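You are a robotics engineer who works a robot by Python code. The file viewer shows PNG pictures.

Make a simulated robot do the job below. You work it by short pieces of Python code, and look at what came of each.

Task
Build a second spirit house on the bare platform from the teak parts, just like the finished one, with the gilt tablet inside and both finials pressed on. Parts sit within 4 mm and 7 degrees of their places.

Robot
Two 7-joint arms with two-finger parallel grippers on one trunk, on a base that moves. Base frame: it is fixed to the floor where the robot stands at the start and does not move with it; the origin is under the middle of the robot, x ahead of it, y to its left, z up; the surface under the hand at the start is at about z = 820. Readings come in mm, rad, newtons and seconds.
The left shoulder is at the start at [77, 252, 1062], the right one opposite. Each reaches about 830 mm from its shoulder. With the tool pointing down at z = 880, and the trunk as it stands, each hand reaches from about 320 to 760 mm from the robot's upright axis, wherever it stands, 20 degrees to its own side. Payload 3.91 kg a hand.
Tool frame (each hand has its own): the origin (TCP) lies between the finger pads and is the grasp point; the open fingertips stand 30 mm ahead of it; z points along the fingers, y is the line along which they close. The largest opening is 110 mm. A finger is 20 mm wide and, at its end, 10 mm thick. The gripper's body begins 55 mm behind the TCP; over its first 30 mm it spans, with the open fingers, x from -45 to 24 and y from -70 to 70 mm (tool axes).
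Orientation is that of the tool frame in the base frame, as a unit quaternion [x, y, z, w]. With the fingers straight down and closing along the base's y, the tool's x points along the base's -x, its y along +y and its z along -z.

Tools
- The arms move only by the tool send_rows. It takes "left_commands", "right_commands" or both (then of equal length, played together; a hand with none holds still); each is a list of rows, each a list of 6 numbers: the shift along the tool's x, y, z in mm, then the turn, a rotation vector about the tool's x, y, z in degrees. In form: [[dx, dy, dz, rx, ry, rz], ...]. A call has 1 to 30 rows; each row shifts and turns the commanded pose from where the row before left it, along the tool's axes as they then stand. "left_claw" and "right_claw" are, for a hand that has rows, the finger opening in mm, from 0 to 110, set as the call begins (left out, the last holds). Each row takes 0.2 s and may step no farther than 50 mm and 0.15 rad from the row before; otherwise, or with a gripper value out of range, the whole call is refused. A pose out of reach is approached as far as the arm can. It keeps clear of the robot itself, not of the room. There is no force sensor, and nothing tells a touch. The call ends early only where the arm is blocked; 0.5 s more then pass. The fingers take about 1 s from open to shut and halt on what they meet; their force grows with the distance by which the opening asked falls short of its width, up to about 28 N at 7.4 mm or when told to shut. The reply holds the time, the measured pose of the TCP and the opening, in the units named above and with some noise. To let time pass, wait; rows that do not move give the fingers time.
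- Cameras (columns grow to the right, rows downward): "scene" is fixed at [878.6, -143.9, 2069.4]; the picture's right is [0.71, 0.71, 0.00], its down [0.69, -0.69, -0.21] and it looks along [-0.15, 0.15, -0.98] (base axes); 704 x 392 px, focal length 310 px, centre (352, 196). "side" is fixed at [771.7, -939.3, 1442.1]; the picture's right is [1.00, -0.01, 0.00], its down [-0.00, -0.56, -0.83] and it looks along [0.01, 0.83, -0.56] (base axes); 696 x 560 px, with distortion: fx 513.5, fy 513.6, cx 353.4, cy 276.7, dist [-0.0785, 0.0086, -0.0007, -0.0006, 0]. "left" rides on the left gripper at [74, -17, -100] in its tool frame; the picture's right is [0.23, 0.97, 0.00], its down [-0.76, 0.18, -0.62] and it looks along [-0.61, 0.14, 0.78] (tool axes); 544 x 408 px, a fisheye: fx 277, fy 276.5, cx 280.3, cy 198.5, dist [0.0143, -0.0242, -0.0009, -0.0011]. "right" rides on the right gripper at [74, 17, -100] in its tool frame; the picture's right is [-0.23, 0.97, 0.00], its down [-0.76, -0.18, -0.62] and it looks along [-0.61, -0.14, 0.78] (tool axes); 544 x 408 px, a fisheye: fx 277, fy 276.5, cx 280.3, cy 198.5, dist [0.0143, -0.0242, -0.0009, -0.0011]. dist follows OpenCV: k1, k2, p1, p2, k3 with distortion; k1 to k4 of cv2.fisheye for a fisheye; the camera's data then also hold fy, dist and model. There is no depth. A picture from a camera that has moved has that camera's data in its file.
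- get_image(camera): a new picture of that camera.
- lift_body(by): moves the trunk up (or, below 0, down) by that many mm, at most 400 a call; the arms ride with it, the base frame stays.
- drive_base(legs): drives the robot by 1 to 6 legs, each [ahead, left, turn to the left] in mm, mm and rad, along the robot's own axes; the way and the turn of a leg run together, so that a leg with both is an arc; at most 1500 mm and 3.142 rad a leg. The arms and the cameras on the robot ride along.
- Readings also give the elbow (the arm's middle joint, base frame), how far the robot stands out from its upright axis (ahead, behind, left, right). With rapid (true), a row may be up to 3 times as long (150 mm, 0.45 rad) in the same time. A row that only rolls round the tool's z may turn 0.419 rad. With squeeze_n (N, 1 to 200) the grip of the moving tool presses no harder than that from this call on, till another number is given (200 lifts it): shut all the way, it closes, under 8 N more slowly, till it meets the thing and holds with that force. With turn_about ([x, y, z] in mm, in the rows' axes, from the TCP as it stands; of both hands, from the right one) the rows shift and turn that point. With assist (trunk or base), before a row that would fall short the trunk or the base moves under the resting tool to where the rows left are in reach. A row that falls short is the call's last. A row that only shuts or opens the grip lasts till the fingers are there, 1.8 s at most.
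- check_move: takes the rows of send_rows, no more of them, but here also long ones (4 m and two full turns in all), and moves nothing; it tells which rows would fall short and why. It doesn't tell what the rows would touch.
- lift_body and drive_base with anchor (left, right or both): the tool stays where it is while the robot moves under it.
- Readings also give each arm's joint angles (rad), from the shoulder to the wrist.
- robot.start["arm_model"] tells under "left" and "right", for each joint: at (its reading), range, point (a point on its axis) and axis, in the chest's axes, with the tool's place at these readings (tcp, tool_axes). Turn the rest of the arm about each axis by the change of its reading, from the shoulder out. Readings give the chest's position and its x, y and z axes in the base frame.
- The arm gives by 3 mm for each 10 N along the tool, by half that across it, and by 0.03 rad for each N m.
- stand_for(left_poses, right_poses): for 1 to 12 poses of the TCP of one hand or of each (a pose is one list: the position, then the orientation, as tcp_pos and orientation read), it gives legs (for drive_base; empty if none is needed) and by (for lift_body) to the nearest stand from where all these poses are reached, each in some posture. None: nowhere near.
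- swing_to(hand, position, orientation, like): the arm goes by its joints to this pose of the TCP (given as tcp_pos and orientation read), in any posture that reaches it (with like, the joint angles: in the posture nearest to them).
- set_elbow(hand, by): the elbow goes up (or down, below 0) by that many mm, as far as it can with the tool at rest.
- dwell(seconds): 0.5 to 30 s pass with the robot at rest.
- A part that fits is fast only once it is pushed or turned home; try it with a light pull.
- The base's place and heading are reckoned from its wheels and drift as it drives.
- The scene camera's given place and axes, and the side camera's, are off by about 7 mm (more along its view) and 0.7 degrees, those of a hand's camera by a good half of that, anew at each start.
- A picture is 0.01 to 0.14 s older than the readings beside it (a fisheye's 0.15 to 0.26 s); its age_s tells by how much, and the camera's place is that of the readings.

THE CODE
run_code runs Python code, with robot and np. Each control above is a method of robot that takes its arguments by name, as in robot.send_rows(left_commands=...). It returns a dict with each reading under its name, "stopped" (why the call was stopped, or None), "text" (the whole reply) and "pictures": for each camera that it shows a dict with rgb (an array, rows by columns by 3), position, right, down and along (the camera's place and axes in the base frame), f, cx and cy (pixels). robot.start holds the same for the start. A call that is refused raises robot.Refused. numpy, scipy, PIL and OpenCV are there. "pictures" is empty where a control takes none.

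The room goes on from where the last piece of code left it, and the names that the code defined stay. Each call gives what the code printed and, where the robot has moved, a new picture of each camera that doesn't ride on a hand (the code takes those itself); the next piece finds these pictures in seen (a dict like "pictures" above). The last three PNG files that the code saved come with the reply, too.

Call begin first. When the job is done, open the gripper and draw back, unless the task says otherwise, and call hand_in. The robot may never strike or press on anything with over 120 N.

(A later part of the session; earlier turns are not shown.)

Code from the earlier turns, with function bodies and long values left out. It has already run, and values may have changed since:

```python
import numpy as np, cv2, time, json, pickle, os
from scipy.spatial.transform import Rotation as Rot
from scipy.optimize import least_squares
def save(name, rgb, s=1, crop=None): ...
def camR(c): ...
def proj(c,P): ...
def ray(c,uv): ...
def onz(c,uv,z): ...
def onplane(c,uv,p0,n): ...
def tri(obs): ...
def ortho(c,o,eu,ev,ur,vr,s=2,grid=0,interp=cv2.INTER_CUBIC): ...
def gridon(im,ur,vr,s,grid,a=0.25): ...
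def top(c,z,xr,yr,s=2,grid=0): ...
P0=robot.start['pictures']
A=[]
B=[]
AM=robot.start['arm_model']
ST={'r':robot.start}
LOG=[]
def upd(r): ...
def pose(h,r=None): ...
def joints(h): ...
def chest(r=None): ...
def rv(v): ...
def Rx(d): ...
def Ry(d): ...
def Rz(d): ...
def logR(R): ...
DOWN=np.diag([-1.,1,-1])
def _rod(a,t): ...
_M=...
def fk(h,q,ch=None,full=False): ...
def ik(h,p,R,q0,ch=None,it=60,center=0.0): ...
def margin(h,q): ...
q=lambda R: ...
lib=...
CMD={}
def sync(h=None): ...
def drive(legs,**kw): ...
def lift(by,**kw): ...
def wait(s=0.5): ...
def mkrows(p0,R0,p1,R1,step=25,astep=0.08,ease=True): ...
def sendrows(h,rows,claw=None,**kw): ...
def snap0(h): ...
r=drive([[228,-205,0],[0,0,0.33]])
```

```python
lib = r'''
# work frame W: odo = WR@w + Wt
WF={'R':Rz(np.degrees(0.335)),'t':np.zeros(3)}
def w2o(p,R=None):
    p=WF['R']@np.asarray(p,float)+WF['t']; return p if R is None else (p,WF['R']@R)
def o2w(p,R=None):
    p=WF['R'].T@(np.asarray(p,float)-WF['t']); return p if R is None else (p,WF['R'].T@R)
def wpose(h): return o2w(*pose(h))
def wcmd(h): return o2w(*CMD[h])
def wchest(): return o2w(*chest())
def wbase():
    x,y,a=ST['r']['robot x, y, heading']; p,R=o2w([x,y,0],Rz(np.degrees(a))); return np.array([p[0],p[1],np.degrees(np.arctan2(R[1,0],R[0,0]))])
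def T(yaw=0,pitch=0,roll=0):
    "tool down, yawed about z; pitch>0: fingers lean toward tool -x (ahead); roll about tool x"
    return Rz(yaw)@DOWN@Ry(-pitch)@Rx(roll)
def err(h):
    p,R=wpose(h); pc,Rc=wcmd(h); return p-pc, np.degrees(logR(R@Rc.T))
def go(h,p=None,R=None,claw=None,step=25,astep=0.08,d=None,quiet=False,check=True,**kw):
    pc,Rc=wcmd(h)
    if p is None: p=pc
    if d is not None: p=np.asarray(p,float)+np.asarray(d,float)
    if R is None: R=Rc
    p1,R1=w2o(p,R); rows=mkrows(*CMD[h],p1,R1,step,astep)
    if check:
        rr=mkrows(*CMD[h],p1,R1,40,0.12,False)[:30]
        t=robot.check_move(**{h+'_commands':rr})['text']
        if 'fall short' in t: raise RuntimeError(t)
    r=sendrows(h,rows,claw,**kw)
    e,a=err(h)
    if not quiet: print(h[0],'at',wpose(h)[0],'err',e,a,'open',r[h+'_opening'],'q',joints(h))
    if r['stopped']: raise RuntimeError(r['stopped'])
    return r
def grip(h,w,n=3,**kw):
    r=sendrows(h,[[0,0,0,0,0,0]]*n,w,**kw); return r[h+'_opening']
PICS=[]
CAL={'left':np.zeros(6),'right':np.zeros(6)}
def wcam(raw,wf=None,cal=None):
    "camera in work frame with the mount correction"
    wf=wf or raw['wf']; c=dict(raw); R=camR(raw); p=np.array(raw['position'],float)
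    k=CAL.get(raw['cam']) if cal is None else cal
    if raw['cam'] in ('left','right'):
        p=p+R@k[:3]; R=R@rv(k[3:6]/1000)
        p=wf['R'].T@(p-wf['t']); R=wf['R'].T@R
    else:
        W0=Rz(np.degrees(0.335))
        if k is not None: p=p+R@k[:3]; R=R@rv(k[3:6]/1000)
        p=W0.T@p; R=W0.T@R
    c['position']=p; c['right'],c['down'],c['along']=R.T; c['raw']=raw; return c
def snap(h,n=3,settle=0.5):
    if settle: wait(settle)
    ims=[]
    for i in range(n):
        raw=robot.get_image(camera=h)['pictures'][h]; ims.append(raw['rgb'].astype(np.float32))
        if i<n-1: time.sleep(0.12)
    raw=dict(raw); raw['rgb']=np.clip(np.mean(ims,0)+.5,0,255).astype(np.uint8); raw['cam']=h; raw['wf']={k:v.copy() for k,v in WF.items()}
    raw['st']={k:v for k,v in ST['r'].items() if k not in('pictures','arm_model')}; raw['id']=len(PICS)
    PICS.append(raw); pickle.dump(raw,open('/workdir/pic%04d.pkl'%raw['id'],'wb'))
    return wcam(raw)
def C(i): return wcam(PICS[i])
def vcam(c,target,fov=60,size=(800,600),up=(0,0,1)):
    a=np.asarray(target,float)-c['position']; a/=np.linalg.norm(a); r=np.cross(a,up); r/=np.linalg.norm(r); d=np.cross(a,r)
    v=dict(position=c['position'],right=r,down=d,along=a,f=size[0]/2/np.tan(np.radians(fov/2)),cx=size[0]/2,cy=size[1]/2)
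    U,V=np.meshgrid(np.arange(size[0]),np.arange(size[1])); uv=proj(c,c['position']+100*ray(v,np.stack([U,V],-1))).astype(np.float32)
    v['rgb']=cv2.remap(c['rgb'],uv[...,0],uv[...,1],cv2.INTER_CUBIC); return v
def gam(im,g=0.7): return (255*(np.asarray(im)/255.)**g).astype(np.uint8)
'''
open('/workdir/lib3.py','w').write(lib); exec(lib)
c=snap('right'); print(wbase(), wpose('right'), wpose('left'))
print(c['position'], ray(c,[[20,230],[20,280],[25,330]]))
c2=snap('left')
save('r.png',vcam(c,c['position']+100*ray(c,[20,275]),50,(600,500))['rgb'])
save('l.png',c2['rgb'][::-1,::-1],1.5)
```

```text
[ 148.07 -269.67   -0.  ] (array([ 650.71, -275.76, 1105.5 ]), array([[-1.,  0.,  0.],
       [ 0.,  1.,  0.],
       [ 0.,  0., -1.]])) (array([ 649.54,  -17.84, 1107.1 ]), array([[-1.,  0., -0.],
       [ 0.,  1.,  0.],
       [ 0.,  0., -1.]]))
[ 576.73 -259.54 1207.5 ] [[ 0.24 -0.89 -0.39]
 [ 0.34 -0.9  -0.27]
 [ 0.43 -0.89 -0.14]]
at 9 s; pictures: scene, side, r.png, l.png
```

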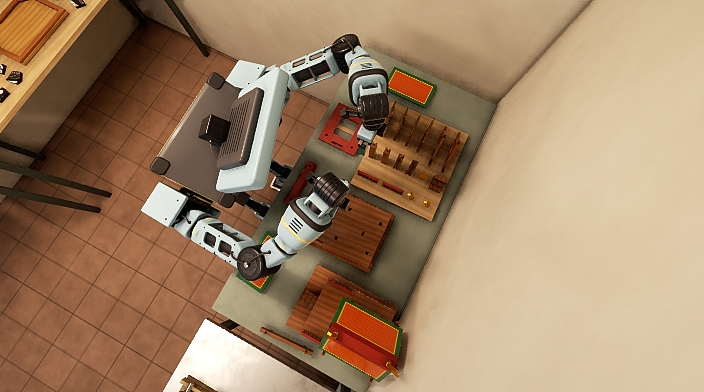

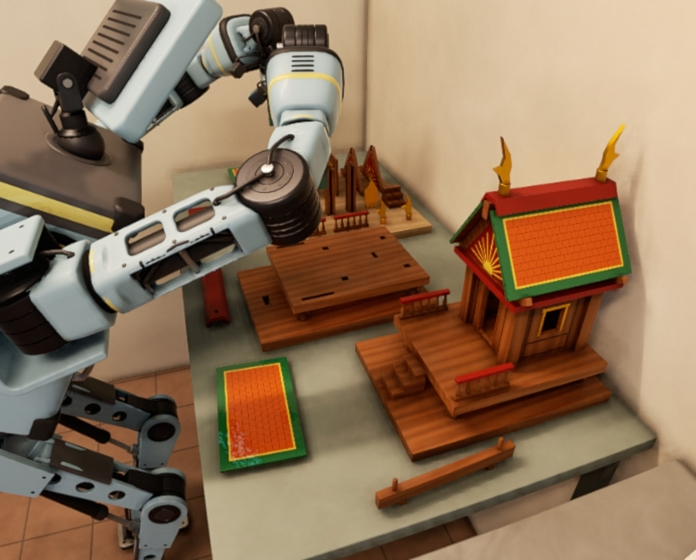

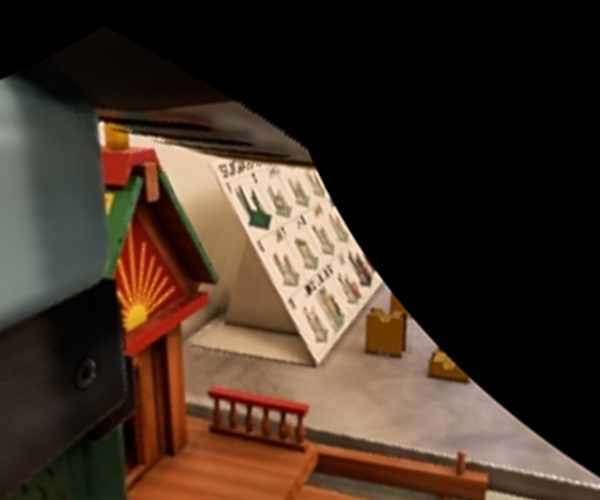

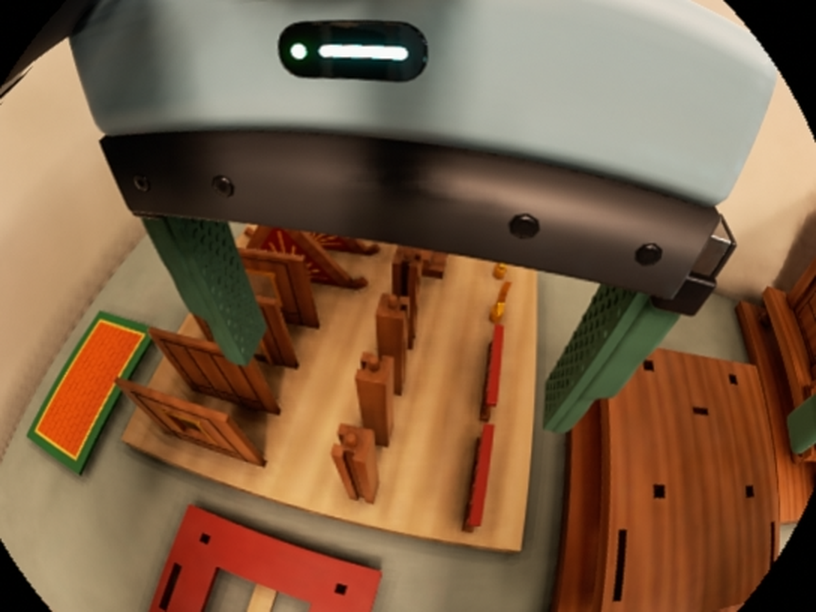

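```python
def fixed(name,raw):
    raw=dict(raw); raw['cam']=name; raw['wf']=None; return wcam(raw,wf=WF)
sd=fixed('side',P0['side']); sc=fixed('scene',P0['scene'])
S=lambda x,y:(x/3+160-.33,y/3+100-.33); K=lambda x,y:(x/3.5+200-.36,y/3.5+50-.36)
for n,a,b in [('ffin',(1025,110),(452,992)),('bfin',(1390,75),(695,1143)),('holeFR',(555,536),(476,657)),('holeBL',(668,413),(631,608)),('stair hole',(318,600),(389,560)),('cap hole',(168,634),(314,524)),('roofcorner',(183,1113),(128,796)),('model eave',(872,425),(503,868)),('post1top',(375,215),(605,328)),('beam peg',(704,1135),(228,986)),('traycorner',(815,375),(812,597)),('wall1',(320,160),(684,179))]:
    print(n,*tri([(sd,S(*a)),(sc,K(*b))]))
go('right',[680,-275,1040],T(0)); snap('right')
go('right',[680,-275,1040],T(40)); snap('right')
go('right',[680,-275,1040],T(80)); snap('right')
go('right',[640,-275,1000],T(0,25)); snap('right')
save('r.png',np.vstack([np.hstack([PICS[i]['rgb'][::-1,::-1] for i in (2,3)]),np.hstack([PICS[i]['rgb'][::-1,::-1] for i in (4,5)])]))
```

```text
ffin [ 806.37 -606.48 1231.15] [2.3, 1.2]
bfin [1000.91 -618.68 1233.07] [0.4, 0.2]
holeFR [ 682.07 -363.64  887.29] [1.6, 0.8]
holeBL [ 810.64 -242.52  888.99] [1.6, 0.9]
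stair hole [ 535.87 -304.2   830.57] [2.2, 1.1]
cap hole [ 436.29 -304.08  827.16] [2.5, 1.2]
roofcorner [ 394.26 -666.72  818.44] [2.6, 0.9]
model eave [ 801.87 -531.36 1037.75] [1.4, 0.7]
post1top [657.29   9.06 965.98] [1.3, 0.9]
beam peg [ 602.49 -781.29  859.49] [1.4, 0.5]
traycorner [ 992.67 -131.79  832.28] [1.9, 1.2]
wall1 [656.52 224.99 936.62] [2.2, 1.5]
r at [ 680.17 -274.79 1040.2 ] err [0.17 0.21 0.2 ] [ 0.    0.   -0.19] open 110.0 q [ 2.42  0.14 -1.45  1.3  -1.34  1.79 -1.95]
r at [ 680.01 -274.95 1039.9 ] err [ 0.01  0.05 -0.1 ] [0.11 0.02 0.04] open 110.0 q [ 2.4   0.14 -1.42  1.3  -1.37  1.81 -2.64]
Traceback (most recent call last):
  File "code7", line 10, in <module>
    go('right',[680,-275,1040],T(80)); snap('right')
    ~~^^^^^^^^^^^^^^^^^^^^^^^^^^^^^^^
RuntimeError: right hand would fall short: row 4, 5, 6 (row 4: joint 7 at its end (1 is at the shoulder); short by 0.0 mm and 0.087 rad; another posture of the arm reaches the last pose; with assist the robot looks for a place from which the rows are in reach)
at 14 s; pictures: scene, side
```

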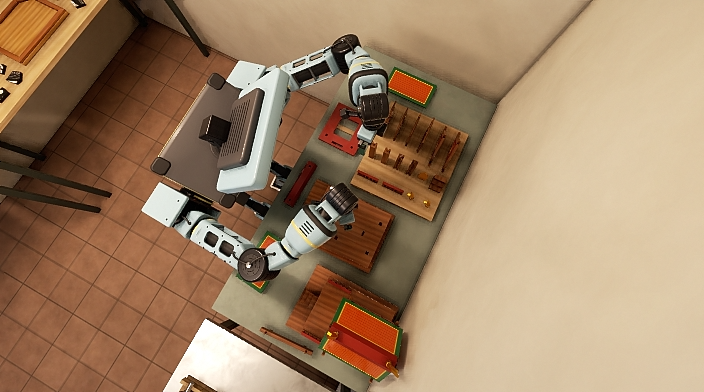

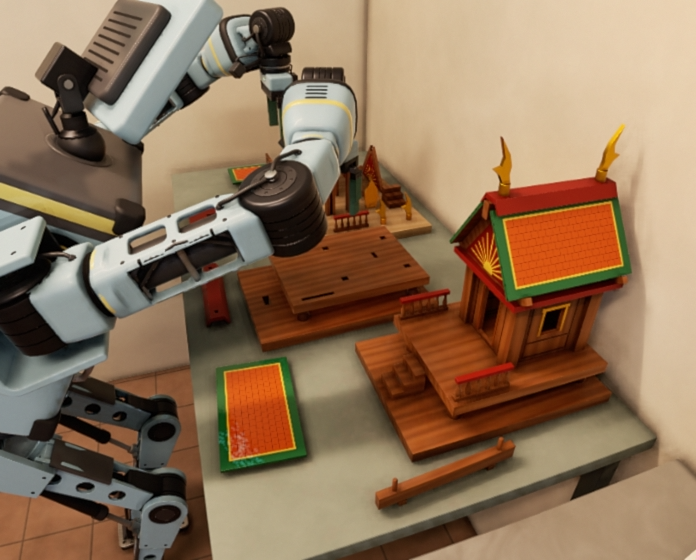

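```python
go('right',[640,-300,990],T(0,25)); snap('right')
go('right',[720,-300,1020],T(-45)); snap('right')
go('right',[720,-300,1020],T(-90)); snap('right')
go('right',[660,-300,1020],T(-135)); snap('right')
go('right',[660,-300,1020],T(-180)); snap('right')
go('right',[700,-320,1000],T(-90,35)); snap('right')
def sheet(ids,name='r.png',cols=2,s=1):
    ims=[np.ascontiguousarray(PICS[i]['rgb'][::-1,::-1]) for i in ids]
    for im,i in zip(ims,ids): cv2.putText(im,str(i),(5,20),0,0.6,(255,255,255),2)
    while len(ims)%cols: ims.append(ims[0]*0)
    save(name,np.vstack([np.hstack(ims[k:k+cols]) for k in range(0,len(ims),cols)]),s)
sheet([4,5,6,7,8,9],cols=3)
```

```text
r at [ 640.82 -299.32  989.5 ] err [ 0.82  0.68 -0.5 ] [0.05 0.02 0.28] open 110.0 q [ 2.39  0.35 -1.52  1.92 -1.74  1.61 -1.58]
r at [ 719.97 -299.45 1019.2 ] err [-0.03  0.55 -0.8 ] [0.02 0.26 0.15] open 110.0 q [ 2.35  0.15 -1.45  1.18 -1.42  1.8  -1.3 ]
r at [ 720.32 -299.68 1019.9 ] err [ 0.32  0.32 -0.1 ] [-0.09 -0.07  0.18] open 110.0 q [ 2.37  0.16 -1.49  1.19 -1.4   1.76 -0.52]
r at [ 659.89 -298.66 1020.2 ] err [-0.11  1.34  0.2 ] [-0.11 -0.03  0.07] open 110.0 q [ 2.42  0.26 -1.52  1.48 -1.3   1.71  0.47]
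r at [ 659.98 -299.   1020.6 ] err [-0.02  1.    0.6 ] [-0.   -0.   -0.08] open 110.0 q [ 2.46  0.26 -1.57  1.48 -1.26  1.67  1.24]
r at [ 699.53 -319.23 1000.4 ] err [-0.47  0.77  0.4 ] [-0.16 -0.16 -0.02] open 110.0 q [ 2.56 -0.1  -1.99  1.1  -1.28  1.93 -0.55]
at 36 s; pictures: scene, side, r.png
```

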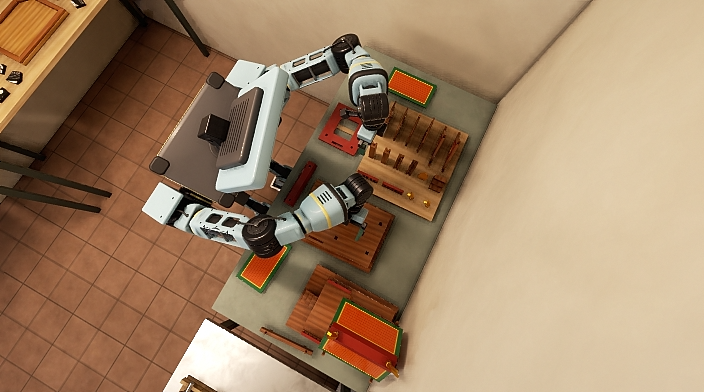

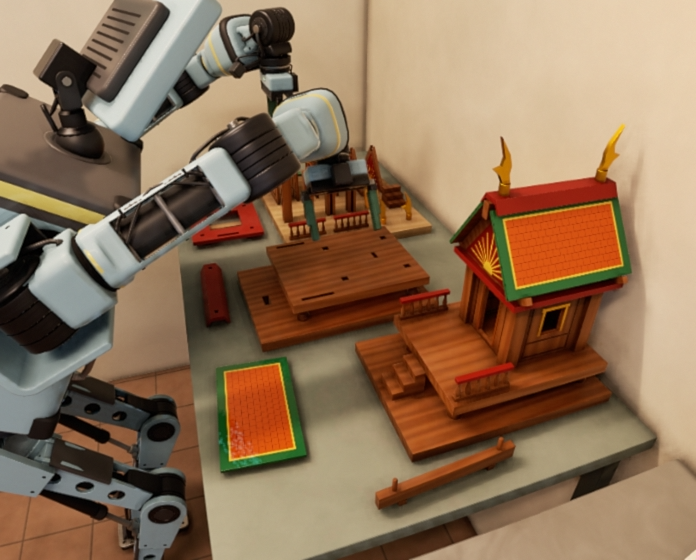

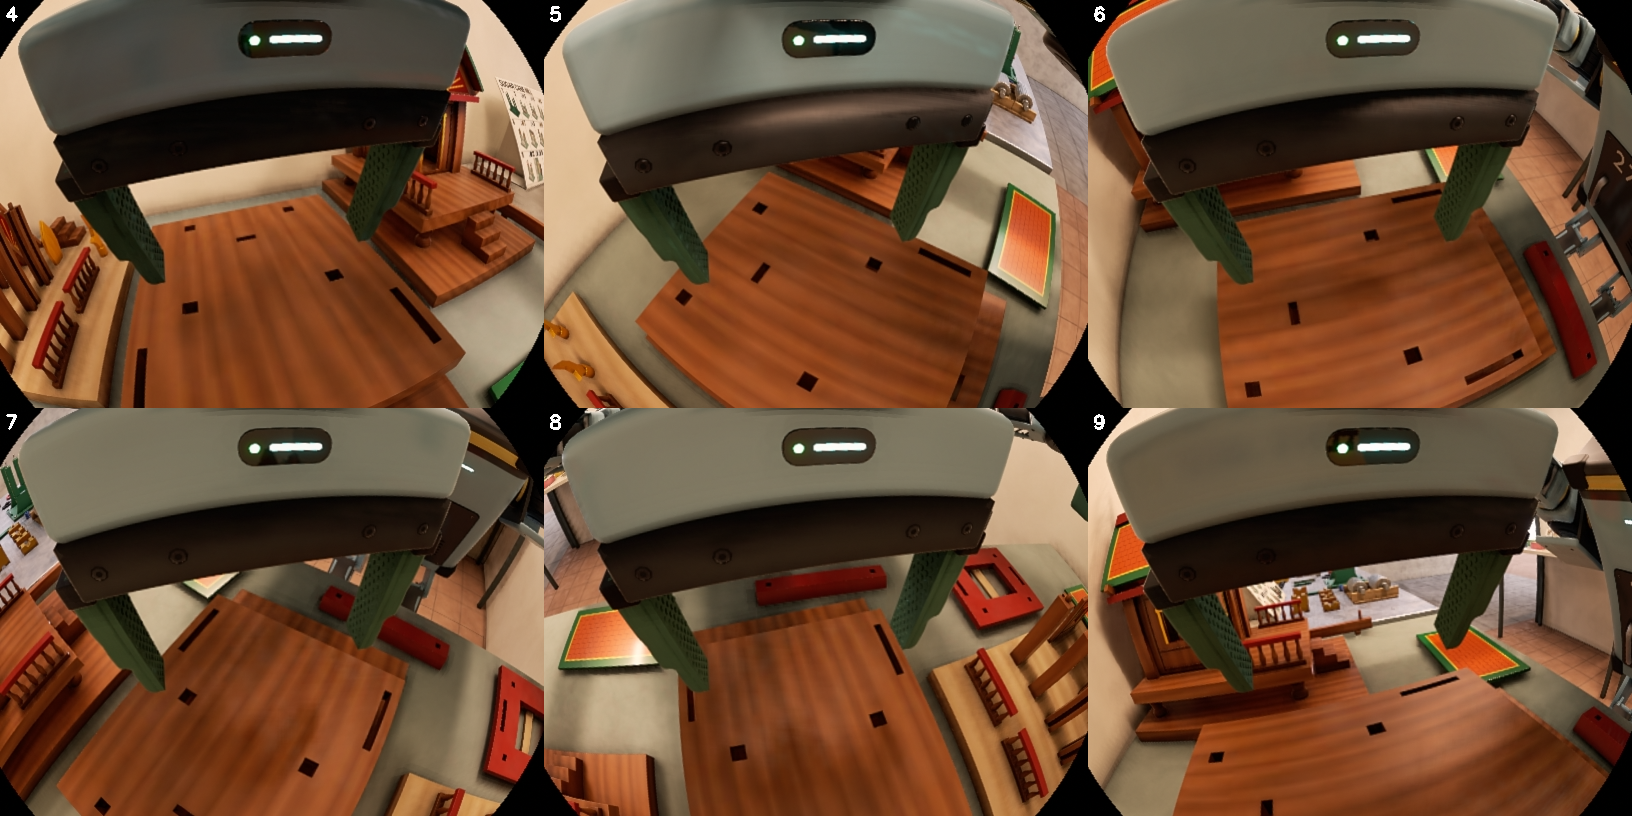

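```python
lib = r'''
from scipy import ndimage as ndi
def gmask(c):
    "True where the picture shows the room (not the gripper body / fingers)"
    raw=c['raw']; h=raw['cam']
    m=np.ones(raw['rgb'].shape[:2],np.uint8)
    if h not in('left','right'): return m
    U,V=np.meshgrid(np.arange(544),np.arange(408))
    m[np.hypot(U-280.3,V-198.5)>285]=0; m[:3]=0; m[:,:3]=0; m[:,-3:]=0
    if h=='right': poly=[(92,285),(100,256),(180,254),(300,243),(400,225),(462,200),(495,225),(544,380),(544,408),(60,408)]
    else: poly=[(50,250),(68,192),(110,196),(200,226),(300,246),(400,256),(458,256),(484,310),(510,408),(20,408)]
    cv2.fillPoly(m,[np.array(poly,np.int32)],0)
    p,R=o2w_raw(raw); w=raw['st'][h+'_opening']/2
    for sg in(-1,1):
        pts=np.array([[x,sg*(w+y),z] for x in(-12,12) for y,z in((-2,33),(13,33),(-2,-55),(22,-55),(18,0))])
        hull=cv2.convexHull(proj(c,p+pts@R.T).astype(np.int32)); cv2.fillPoly(m,[hull],0)
    return m
CAMP={'left':np.array([74.,-17,-100]),'right':np.array([74.,17,-100])}
CAMR={}
for _h in('left','right'):
    _p,_R=pose(_h,robot.start); _c=robot.start['pictures'][_h]
def o2w_raw(raw):
    p,R=pose(raw['cam'],raw['st']); wf=raw['wf']; return wf['R'].T@(p-wf['t']),wf['R'].T@R
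def blob(c,P,size,pad=6,s=4,yaw=0):
    "centre of a dark hole of size (du,dv) near P, on the plane z=P[2]"
    a=size[0]/2+pad; b=size[1]/2+pad; eu=Rz(yaw)[:,0]; ev=Rz(yaw)[:,1]
    cm=dict(c); cm['rgb']=gmask(c)*255
    if ortho(cm,P,eu,ev,(-a+pad-2,a-pad+2),(-b+pad-2,b-pad+2),1,interp=cv2.INTER_NEAREST).min()<255: return None
    im=ortho(c,P,eu,ev,(-a,a),(-b,b),s)[...,0].astype(float)
    bg=np.median(np.r_[im[0],im[-1],im[:,0],im[:,-1]]); dk=np.percentile(im,2)
    if dk>0.62*bg: return None
    lab,n=ndi.label(im<(bg+dk)/2*1.03)
    if n==0: return None
    k=np.argmax(np.bincount(lab.ravel())[1:])+1; M=ndi.binary_fill_holes(lab==k)
    if M[0].any() or M[-1].any() or M[:,0].any() or M[:,-1].any(): return None
    ys,xs=np.nonzero(M); area=len(xs)/s/s
    Q=np.asarray(P)+eu*(xs.mean()/s-a)+ev*(b-ys.mean()/s)
    return Q,np.sqrt(12)*xs.std()/s,np.sqrt(12)*ys.std()/s,area
'''
open('/workdir/lib4.py','w').write(lib); exec(lib)
ims=[top(C(i),888,(520,860),(-430,-170),1.5,20) for i in (2,6)]
save('r.png',np.hstack(ims))
```

```text
at 36 s; pictures: r.png
```

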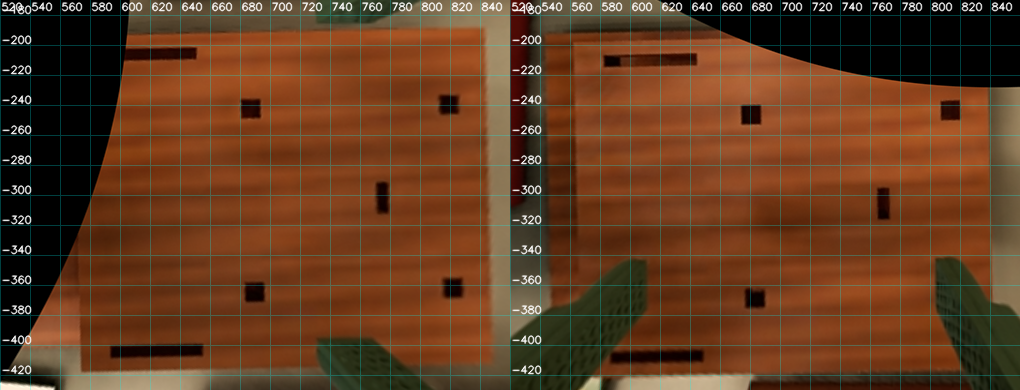

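```python
HOL={'FL':([684,-244,888.],(13,13)),'FR':([686,-366,888.],(13,13)),'BL':([816,-241,888.],(13,13)),'BR':([818,-363,888.],(13,13)),'TB':([772,-303,888.],(8,21)),'RL':([618,-207,888.],(61,8)),'RR':([620,-405,888.],(61,8))}
def collect(ids,pad=12,yaw=1.2):
    obs=[]
    for i in ids:
        c=C(i)
        for k,(P,sz) in HOL.items():
            b=blob(c,P,sz,pad,yaw=yaw)
            if b is None: continue
            if abs(b[1]-sz[0])>1.6 or abs(b[2]-sz[1])>1.6 or b[3]<0.85*b[1]*b[2]: continue
            obs.append((i,k,proj(c,b[0]),b[1],b[2]))
    return obs
def ba(obs,h,fixP=False,verbose=True):
    ks=sorted({o[1] for o in obs})
    def f(x):
        cams={i:wcam(PICS[i],cal=x[:6]) for i in {o[0] for o in obs}}
        return np.r_[np.concatenate([proj(cams[o[0]],x[6+3*ks.index(o[1]):9+3*ks.index(o[1])])-o[2] for o in obs]),x[:3]/4*.3,x[3:6]/7*.3]
    x0=np.r_[CAL[h],np.concatenate([HOL[k][0] for k in ks])]
    s=least_squares(f,x0,loss='soft_l1',f_scale=0.5)
    CAL[h]=s.x[:6].copy()
    for j,k in enumerate(ks): HOL[k]=(s.x[6+3*j:9+3*j].copy(),HOL[k][1])
    res=s.fun[:-6].reshape(-1,2)
    if verbose:
        print('cal',CAL[h],'rms',np.sqrt((res**2).mean()),len(obs), 'sd',np.sqrt(np.diag(np.linalg.inv(s.jac.T@s.jac)))[:9]*0.4)
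        for i in sorted({o[0] for o in obs}): print(i,' '.join('%s(%.1f,%.1f)'%(o[1],*r) for o,r in zip(obs,res) if o[0]==i))
        for k in ks: print(k,HOL[k][0],np.median([o[3:] for o in obs if o[1]==k],0))
ids=[0,2,3,4,5,6,7,8,9]
ba(collect(ids),'right',verbose=False); obs=collect(ids,5); ba(obs,'right')
```

```text
cal [-0.47  0.64 -4.59  0.54 -2.67  5.4 ] rms 0.5323123867711194 43 sd [0.66 0.79 0.8  2.1  2.42 2.75 0.66 0.49 0.89]
0 FL(-0.4,0.1) FR(-0.0,-0.2) BL(-0.5,-0.2) BR(-0.2,-0.5) TB(-0.6,-0.2) RL(0.1,0.2) RR(0.3,0.0)
2 FL(0.1,0.3) FR(0.0,0.1) BL(0.2,0.3) BR(0.2,0.1) TB(0.1,0.2) RR(0.3,0.3)
3 FL(0.4,-1.1) FR(1.3,-0.9) BL(1.0,-1.2) TB(1.1,-1.3) RL(0.1,-0.4)
4 FL(0.2,-0.0) FR(-0.3,0.1) BL(0.1,0.2) BR(0.2,0.3) TB(0.2,0.3) RR(-0.1,-0.3)
5 FL(-0.5,0.7) FR(-0.4,0.6) BL(-0.5,0.5) BR(-0.5,0.5) TB(-0.4,0.5) RR(-0.5,0.6)
6 FL(0.7,-0.6) BL(0.3,-0.4) TB(0.4,-0.5)
7 FL(0.1,0.3) FR(-0.1,0.1) RL(0.1,0.6) RR(-0.3,-0.1)
8 FL(-1.2,0.1) FR(-1.7,-0.3) RL(-1.3,-0.4)
9 FR(0.7,-0.0) BR(0.1,-0.4) RR(0.2,0.1)
BL [ 812.11 -240.48  897.8 ] [12.43 12.5 ]
BR [ 813.73 -359.9   897.79] [12.09 11.89]
FL [ 682.85 -242.45  897.88] [12.54 12.38]
FR [ 684.64 -362.06  897.76] [12.19 12.23]
RL [ 617.25 -205.94  896.49] [60.36  7.39]
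RR [ 620.52 -399.72  897.69] [60.7   7.58]
TB [ 768.12 -300.95  898.09] [ 7.5  20.16]
at 36 s; pictures: none, as the robot has not moved
```

```python
for raw in PICS:
    h=raw['cam']; p,R=pose(h,raw['st']); Rc=camR(raw)
    pf,Rf=fk(h,raw['st'][h+'_joint angles'],chest(raw['st']))
    print(raw['id'],h[0],R.T@(raw['position']-p),np.degrees(logR(R.T@Rc)),'| fk',R.T@(pf-p),np.degrees(logR(R.T@Rf)),'|',Rf.T@(raw['position']-pf),o2w(chest(raw['st'])[0]))
```

```text
0 r [  74.03   15.97 -102.  ] [-27.57 -34.54  98.53] | fk [-0.13 -0.5  -0.88] [ 0.03  0.01 -0.04] | [  74.16   16.47 -101.11] [ 205.47 -269.64 1072.  ]
1 l [ 72.42 -17.8  -99.66] [-32.6  -25.98  73.72] | fk [-0.06 -0.5   0.7 ] [-0.05 -0.06 -0.03] | [  72.37  -17.19 -100.45] [ 205.47 -269.64 1072.  ]
2 r [ 74.69  17.15 -99.4 ] [-27.38 -34.54  98.65] | fk [0.89 1.48 0.01] [-0.08 -0.07 -0.19] | [ 73.62  16.05 -99.48] [ 206.45 -269.56 1070.1 ]
3 r [  74.73   17.19 -101.84] [-27.42 -34.59  98.76] | fk [-0.05  1.22  0.54] [ 0.06 -0.04 -0.03] | [  74.71   15.91 -102.46] [ 206.33 -269.62 1070.2 ]
4 r [  74.59   16.04 -101.03] [-27.3  -34.51  98.82] | fk [ 0.85 -0.13 -0.48] [ 0.03 -0.01  0.  ] | [  73.72   16.11 -100.58] [ 206.33 -269.62 1070.2 ]
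5 r [ 74.36  17.38 -99.46] [-27.27 -34.54  98.77] | fk [0.38 0.59 0.43] [0.04 0.1  0.07] | [ 74.17  16.63 -99.77] [ 206.36 -269.53 1070.2 ]
6 r [ 72.67  15.77 -99.5 ] [-27.38 -34.53  98.82] | fk [-0.28  0.91 -1.02] [-0.07 -0.01  0.08] | [ 72.96  14.88 -98.47] [ 206.67 -270.16 1076.3 ]
7 r [ 73.69  17.54 -99.74] [-27.47 -34.58  98.82] | fk [0.43 0.99 1.35] [-0.1  -0.07 -0.  ] | [  73.14   16.73 -101.16] [ 207.08 -270.2  1073.7 ]
8 r [ 73.08  18.81 -99.4 ] [-27.46 -34.55  98.78] | fk [1.13 0.33 0.76] [-0. -0.  0.] | [  71.95   18.49 -100.17] [ 207.08 -270.2  1073.7 ]
9 r [ 74.18  16.59 -99.22] [-27.4  -34.63  98.76] | fk [-0.3  -0.27  0.29] [ 0.07  0.07 -0.07] | [ 74.58  16.82 -99.44] [ 205.02 -270.33 1075.4 ]
at 36 s; pictures: none, as the robot has not moved
```

```python
cmds={2:([680,-275,1040],T(0)),3:([680,-275,1040],T(40)),4:([640,-300,990],T(0,25)),5:([720,-300,1020],T(-45)),6:([720,-300,1020],T(-90)),7:([660,-300,1020],T(-135)),8:([660,-300,1020],T(-180)),9:([700,-320,1000],T(-90,35))}
for i,v in cmds.items(): PICS[i]['cmd']=w2o(*v)
def nomR(h):
    s=1 if h=='left' else -1
    a=-np.array([74.,-17*s,-100])+np.array([0,0,-5.]); 
    return a
for h in('left','right'):
    Rs=[pose(h,r['st'])[1].T@camR(r) for r in PICS if r['cam']==h]+[pose(h,robot.start)[1].T@camR(robot.start['pictures'][h])]
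    CAMR[h]=Rot.from_matrix(Rs).mean().as_matrix(); print(np.round(CAMR[h].T,4).tolist())
def srcpose(raw,src):
    h=raw['cam']
    if src=='cam': R=camR(raw)@CAMR[h].T; return raw['position']-R@CAMP[h],R
    if src=='tcp': return pose(h,raw['st'])
    if src=='fk': return fk(h,raw['st'][h+'_joint angles'],chest(raw['st']))
    if src=='cmd': return raw['cmd']
def mix(raw,wp,wr):
    ps={k:srcpose(raw,k) for k in set(wp)|set(wr)}
    p=sum(ps[k][0]*w for k,w in wp.items())/sum(wp.values())
    R=Rot.from_matrix([ps[k][1] for k in wr]).mean(list(wr.values())).as_matrix(); return p,R
def camfrom(raw,p,R,cal):
    h=raw['cam']; c=dict(raw); p,R=o2w(p,R); Rc=R@CAMR[h]; c['position']=p+R@CAMP[h]+Rc@cal[:3]; Rc=Rc@rv(cal[3:6]/1000); c['right'],c['down'],c['along']=Rc.T; return c
ob=[o for o in obs if o[0]>=2]; ks=sorted({o[1] for o in ob})
for wp,wr in [({'cam':1},{'cam':1}),({'tcp':1},{'tcp':1}),({'fk':1},{'fk':1}),({'cmd':1},{'cmd':1}),({'fk':1},{'cam':1}),({'cmd':1},{'cam':1}),({'tcp':1},{'cam':1}),({'tcp':1,'fk':1},{'cam':1,'tcp':1,'fk':1}),({'tcp':1,'fk':1,'cmd':1,'cam':.5},{'cam':1,'tcp':1,'fk':1})]:
    pr={i:mix(PICS[i],wp,wr) for i in cmds}
    def f(x):
        cams={i:camfrom(PICS[i],*pr[i],x[:6]) for i in pr}
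        return np.r_[np.concatenate([proj(cams[o[0]],x[6+3*ks.index(o[1]):9+3*ks.index(o[1])])-o[2] for o in ob]),x[:3]/4*.1,x[3:6]/7*.1]
    s=least_squares(f,np.r_[CAL['right'],np.concatenate([HOL[k][0] for k in ks])])
    print(wp,wr,'rms %.3f'%np.sqrt((s.fun[:-6]**2).mean()),s.x[:6],s.x[6:9])
```

```text
[[0.2269, 0.9739, 0.0022], [-0.7604, 0.1786, -0.6244], [-0.6085, 0.14, 0.7811]]
[[-0.2272, 0.9738, 0.0003], [-0.7615, -0.1775, -0.6233], [-0.607, -0.1419, 0.782]]
{'cam': 1} {'cam': 1} rms 0.546 [-1.85 -0.15 -4.06 -1.14  2.21  7.11] [ 811.68 -240.45  898.1 ]
{'tcp': 1} {'tcp': 1} rms 0.425 [-1.49  0.82 -5.14  0.3   2.91  6.26] [ 813.68 -239.53  897.53]
{'fk': 1} {'fk': 1} rms 0.320 [  0.95   1.45  -6.39  -4.15 -14.57  16.54] [ 814.85 -241.88  898.95]
{'cmd': 1} {'cmd': 1} rms 0.436 [-0.09  0.27 -4.29  1.68 -2.27  3.59] [ 813.77 -240.41  896.17]
{'fk': 1} {'cam': 1} rms 0.318 [  0.33   1.53  -7.21  -4.97 -11.29  15.53] [ 815.01 -241.43  898.96]
{'cmd': 1} {'cam': 1} rms 0.406 [-0.89  0.26 -4.63  1.23  1.14  2.21] [ 813.59 -239.77  896.04]
{'tcp': 1} {'cam': 1} rms 0.423 [-1.79  1.01 -5.05  1.46  4.19  5.79] [ 813.9  -239.4   896.89]
{'tcp': 1, 'fk': 1} {'cam': 1, 'tcp': 1, 'fk': 1} rms 0.290 [-0.41  1.15 -5.86 -1.91 -5.16 11.14] [ 814.31 -240.62  898.14]
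{'tcp': 1, 'fk': 1, 'cmd': 1, 'cam': 0.5} {'cam': 1, 'tcp': 1, 'fk': 1} rms 0.273 [-0.63  0.62 -5.1  -1.06 -2.95  8.24] [ 813.64 -240.45  897.63]
at 36 s; pictures: none, as the robot has not moved
```

```python
lib = r'''
def _nom(s):
    a=np.array([-74.,17*s,100-2.0]); return a
CAMR['right']=CAMR['right']; CAMR['left']=CAMR['left']
def upd(r):
    if 'left_tcp_pos' in r:
        ST['r']=r; LOG.append({k:v for k,v in r.items() if k not in('pictures','text')})
    return r
def bestpose(raw):
    if 'bp' not in raw:
        wp={'tcp':.6,'fk':1,'cam':.3}
        raw['bp']=mix(raw,wp,{'cam':1,'tcp':1,'fk':1})
    return raw['bp']
def o2w_raw(raw):
    p,R=bestpose(raw); wf=raw['wf']; return wf['R'].T@(p-wf['t']),wf['R'].T@R
_wcam0=wcam
def wcam(raw,wf=None,cal=None,dp=None):
    h=raw['cam']
    if h not in('left','right'): return _wcam0(raw,wf,cal)
    wf=wf or raw['wf']; k=CAL[h] if cal is None else cal; c=dict(raw)
    p,R=bestpose(raw); p,R=wf['R'].T@(p-wf['t']),wf['R'].T@R
    if dp is None: dp=raw.get('dp')
    if dp is not None: p=p+dp[:3]; R=rv(dp[3:6]/1000)@R
    Rc=R@CAMR[h]; c['position']=p+R@CAMP[h]+Rc@k[:3]; Rc=Rc@rv(k[3:6]/1000); c['right'],c['down'],c['along']=Rc.T; c['raw']=raw; c['tp']=p; c['tR']=R
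    return c
def tcam(c):
    "the same camera in the tool's frame"
    d=dict(c); R=c['tR']; d['position']=R.T@(c['position']-c['tp'])
    for k in('right','down','along'): d[k]=R.T@c[k]
    return d
def est(h):
    "best estimate of the tool pose in W"
    p1,R1=pose(h); p2,R2=fk(h,joints(h)); return o2w((p1*.6+p2)/1.6,Rot.from_matrix([R1,R2]).mean().as_matrix())
def err(h):
    p,R=est(h); pc,Rc=wcmd(h); return p-pc, np.degrees(logR(R@Rc.T))
def draw(c,segs,s=1,col=(0,255,255),im=None,n=8,a=0.7):
    im=(c['rgb'] if im is None else im).copy(); ov=im.copy()
    for A,B in segs:
        P=np.linspace(A,B,n); uv=proj(c,P)
        if np.abs(uv).max()>1e4: continue
        cv2.polylines(ov,[np.round(uv*16).astype(np.int32)],False,col,1,cv2.LINE_AA,4)
    return cv2.addWeighted(ov,a,im,1-a,0)
def box(lo,hi,p=(0,0,0),R=np.eye(3)):
    V=np.array([[x,y,z] for x in(lo[0],hi[0]) for y in(lo[1],hi[1]) for z in(lo[2],hi[2])],float)@np.asarray(R).T+np.asarray(p,float)
    return [(V[a],V[b]) for a in range(8) for b in range(a+1,8) if bin(a^b).count('1')==1]
'''
open('/workdir/lib5.py','w').write(lib); exec(lib)
ba(obs,'right',verbose=False); print(CAL)
go('right',[660,-300,1020],T(0))
ims=[]
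for w in (80,40,10):
    grip('right',w,5); c=snap('right'); t=tcam(c); w=c['raw']['st']['right_opening']; print(c['id'],w)
    v=vcam(t,[0,0,15],50,(520,520),up=(0,0,-1))
    ims.append(draw(v,box([-10,w/2,0],[10,w/2+10,30])+box([-10,-w/2-10,0],[10,-w/2,30]),im=gam(v['rgb'],.6),a=.4))
save('r.png',np.hstack(ims))
```

```text
{'left': array([0., 0., 0., 0., 0., 0.]), 'right': array([-1.23, -0.06, -6.01, -6.76, -2.72, 13.23])}
r at [ 660.61 -299.33 1020.9 ] err [0.14 0.46 0.36] [-0.11  0.11 -0.2 ] open 110.0 q [ 2.5   0.26 -1.61  1.48 -1.23  1.65 -1.91]
10 80.1
11 40.1
12 9.9
at 47 s; pictures: scene, side, r.png
```

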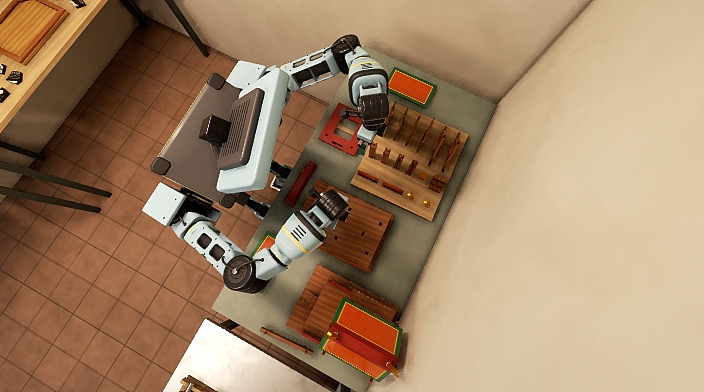

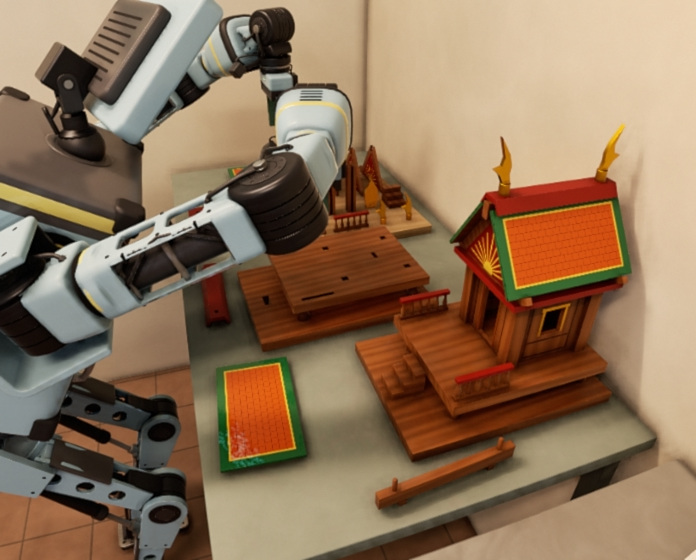

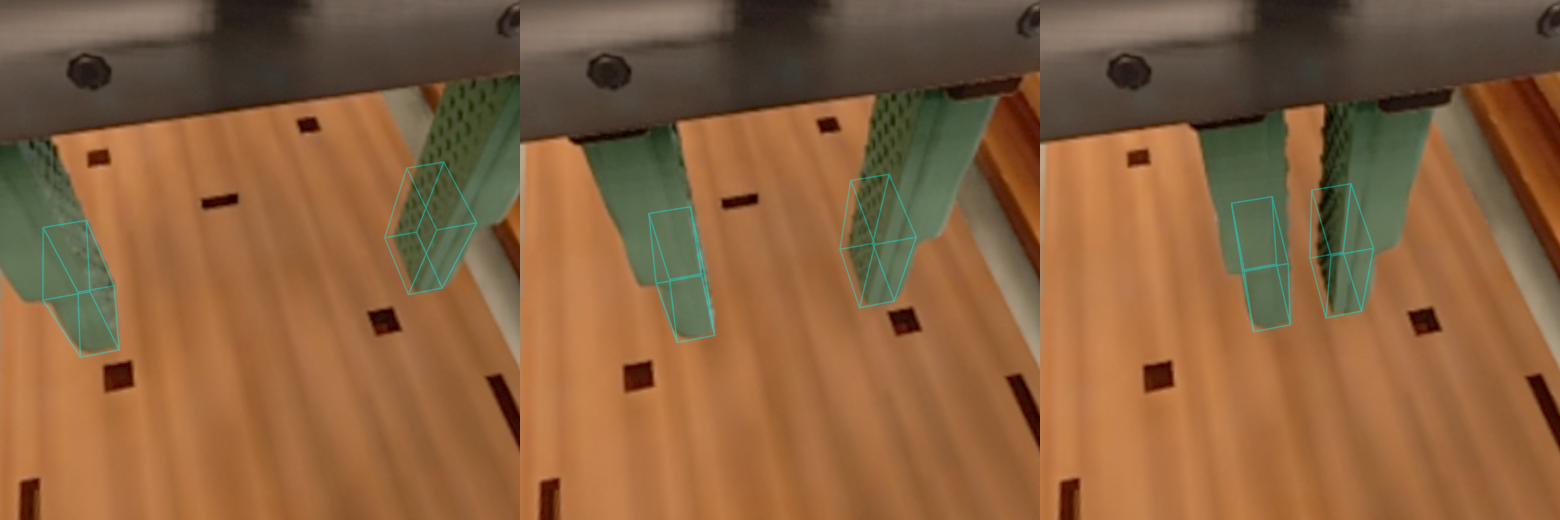

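```python
grip('right',110,4)
go('right',[700,-400,1030],T(-50,50)); a=snap('right')
go('right',[690,-590,1040],T(0,58)); b=snap('right')
go('right',[690,-590,1000],T(0,50)); c=snap('right')
print(a['id'],b['id'],c['id'])
save('r.png',np.hstack([gam(vcam(a,[880,-590,1020],70,(700,800))['rgb'],.8),gam(vcam(b,[850,-610,1030],65,(700,800))['rgb'],.8)]))
```

```text
r at [ 698.74 -398.16 1029.6 ] err [-0.68  1.78 -0.91] [ 0.11 -0.01 -0.34] open 110.0 q [ 2.69  0.22 -1.97  1.74 -1.74  1.81 -0.91]
r at [ 688.94 -589.05 1039.8 ] err [-0.87  1.64 -1.52] [-0.14 -0.03  0.12] open 110.0 q [ 2.54  1.27 -1.77  2.29 -2.26  1.14 -1.96]
r at [ 688.95 -588.1   999.7 ] err [-0.6   1.96 -1.15] [ 0.15  0.06 -0.  ] open 110.0 q [ 2.49  1.24 -1.78  2.24 -2.18  1.15 -1.99]
13 14 15
at 58 s; pictures: scene, side, r.png
```

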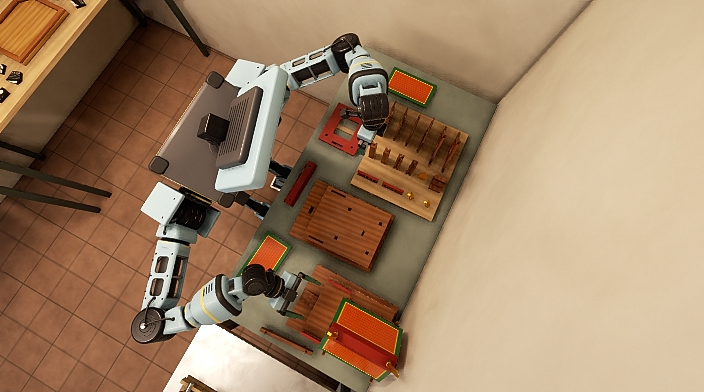

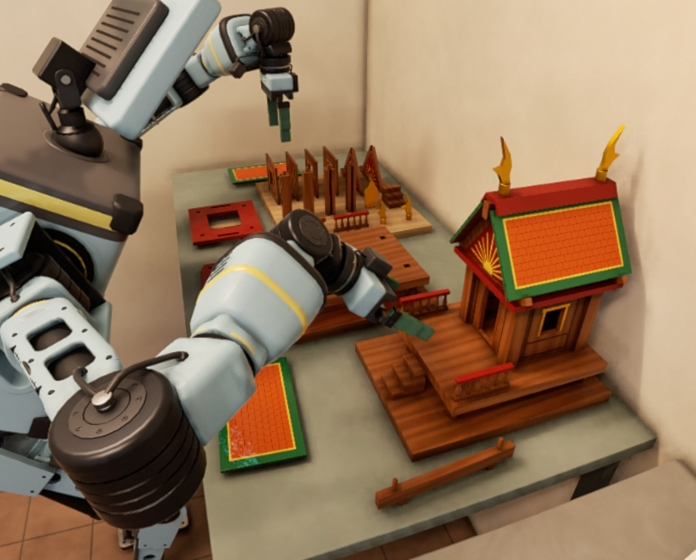

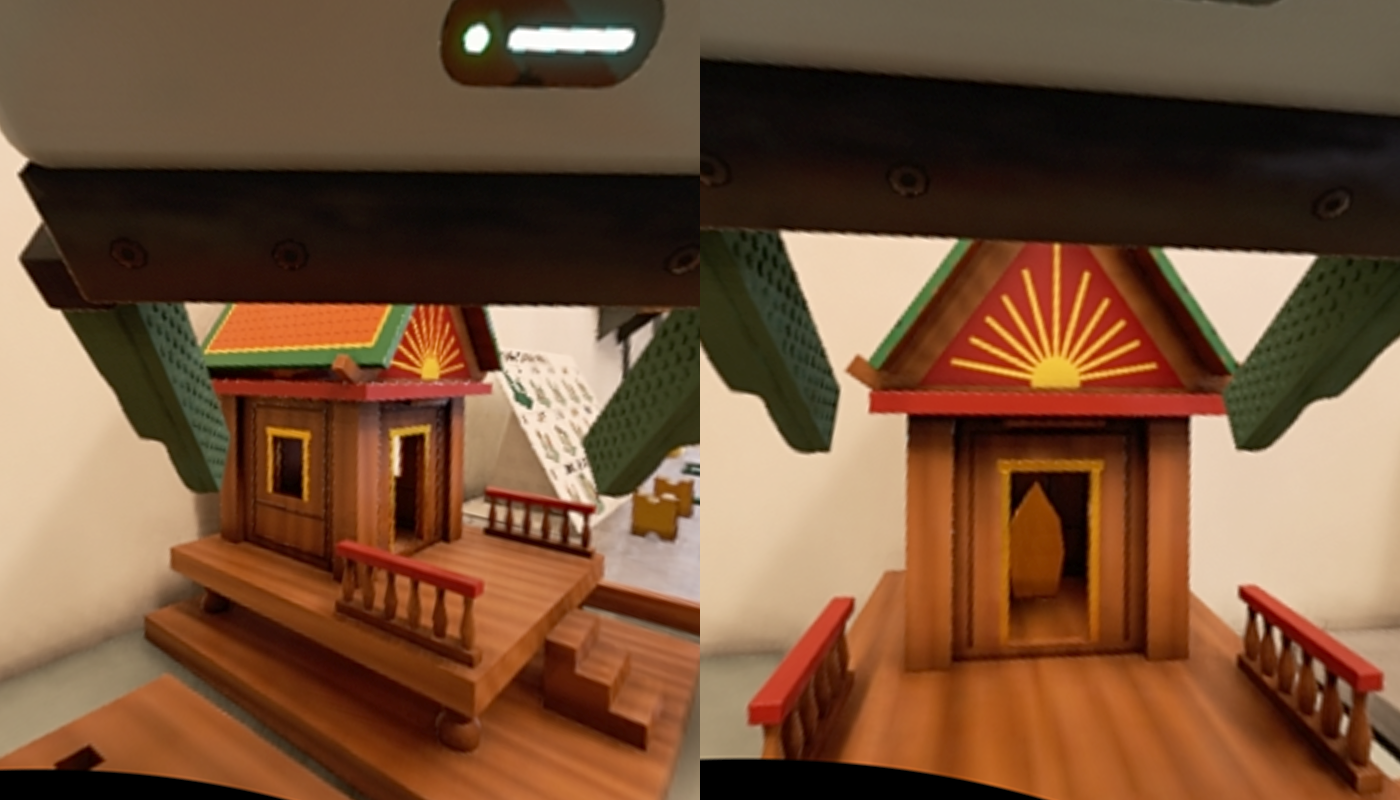

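```python
print(o2w(ST['r']['right_elbow']))
go('right',[700,-600,1150],T(0,62)); a=snap('right')
print(o2w(ST['r']['right_elbow']))
go('right',[760,-400,1190],T(-55,50)); b=snap('right')
print(o2w(ST['r']['right_elbow']))
print(a['id'],b['id'])
save('r.png',np.hstack([gam(vcam(a,[830,-610,1110],50,(800,700))['rgb'],.8),gam(vcam(b,[890,-600,1120],55,(800,700))['rgb'],.8)]))
```

```text
[ 350.62 -829.38 1109.6 ]
r at [ 698.91 -599.93 1150.1 ] err [-1.6   0.31  0.03] [-0.08  0.13  0.1 ] open 110.0 q [ 2.66  1.22 -1.6   2.13 -2.04  1.23 -2.14]
[ 346.96 -823.45 1139.2 ]
r at [ 759.   -399.65 1188.1 ] err [-1.9   1.08 -1.18] [-0.04 -0.35 -0.11] open 110.0 q [ 2.7   0.11 -1.71  1.16 -1.89  2.01 -1.4 ]
[ 504.67 -530.72 1245.2 ]
16 17
at 65 s; pictures: scene, side, r.png
```

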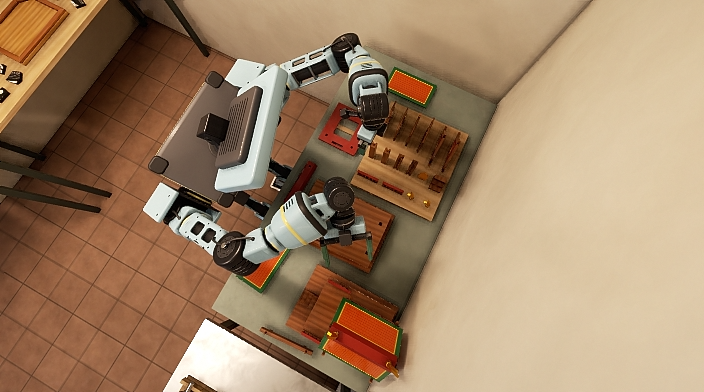

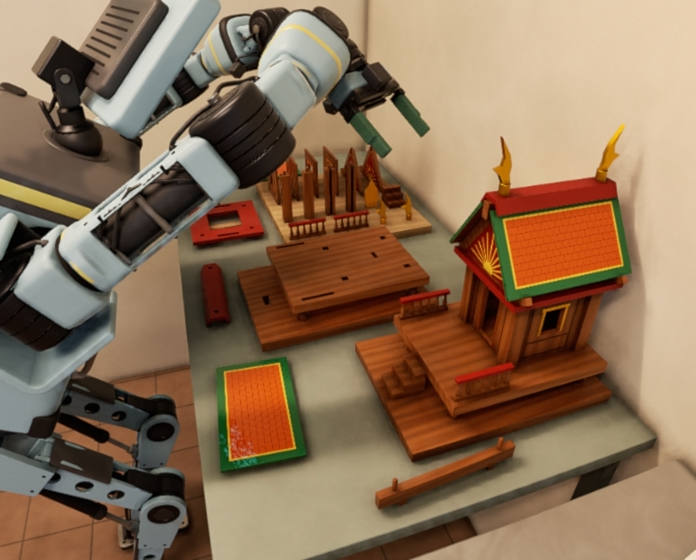

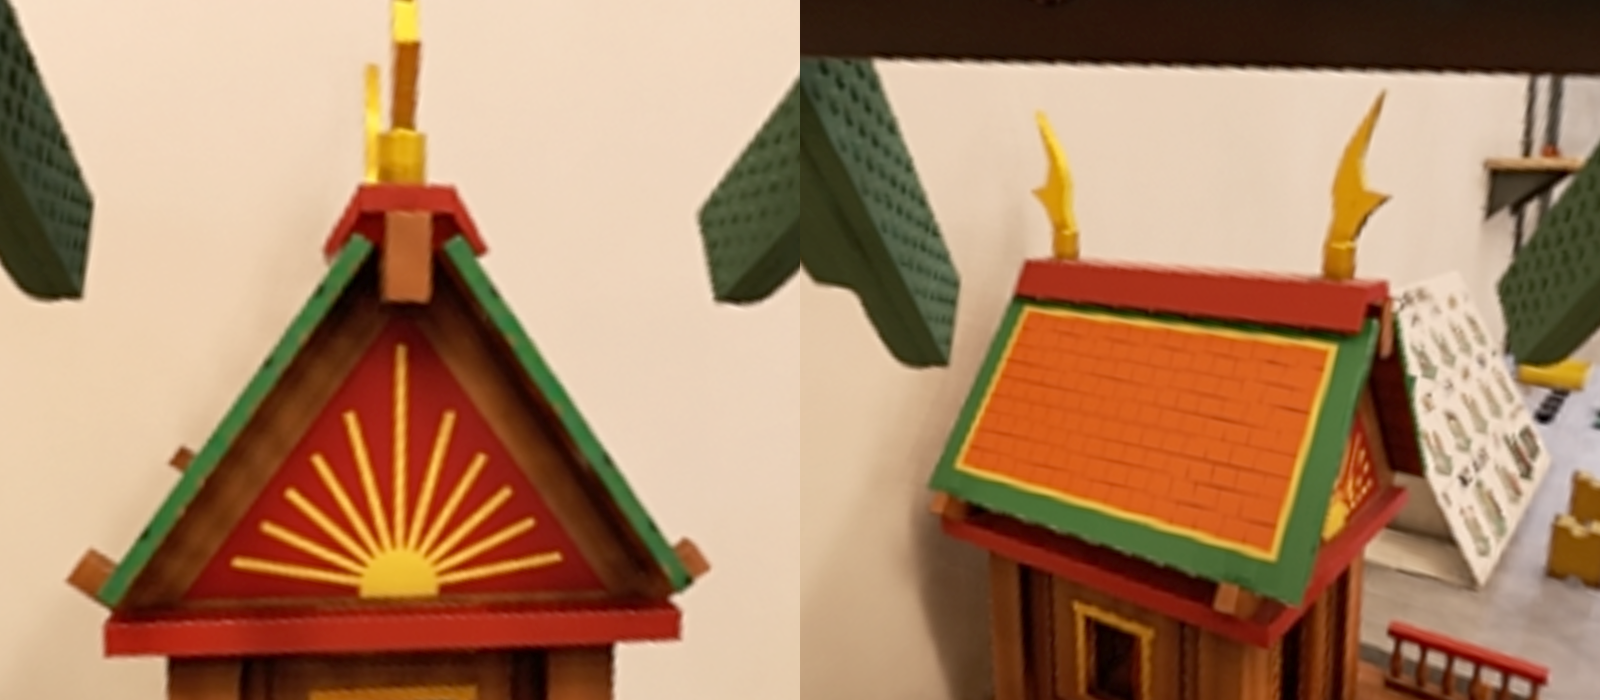

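```python
go('right',[640,-450,1080],T(-55,20),quiet=True)
go('right',[640,-700,1010],T(-70,10)); a=snap('right'); print(o2w(ST['r']['right_elbow']))
go('right',[620,-690,960],T(-90,30)); b=snap('right')
go('right',[540,-620,960],T(-150,0)); c=snap('right'); print(o2w(ST['r']['right_elbow']))
print(a['id'],b['id'],c['id'])
save('r.png',np.vstack([gam(vcam(a,[690,-785,840],60,(1000,350))['rgb'],.8),gam(vcam(b,[690,-785,840],65,(1000,350))['rgb'],.8)]))
save('l.png',top(c,830,(370,540),(-690,-430),3,20))
```

```text
r at [ 639.47 -699.21 1010.5 ] err [-0.43  1.01 -0.15] [-0.03 -0.27  0.26] open 110.0 q [ 2.53  1.17 -1.68  1.78 -1.54  1.84 -1.35]
[ 365.86 -817.85 1121.7 ]
r at [ 618.16 -688.93  958.3 ] err [-1.6   1.2  -1.97] [-0.02 -0.14 -0.19] open 110.0 q [ 2.52  1.09 -1.85  1.96 -1.75  1.95 -0.79]
r at [ 538.64 -619.    960.  ] err [-1.14  0.21  0.28] [-0.24 -0.15 -0.16] open 110.0 q [ 2.49  1.32 -1.67  2.21 -1.36  1.72  0.38]
[ 325.65 -837.52 1099.3 ]
18 19 20
at 77 s; pictures: scene, side, r.png, l.png
```

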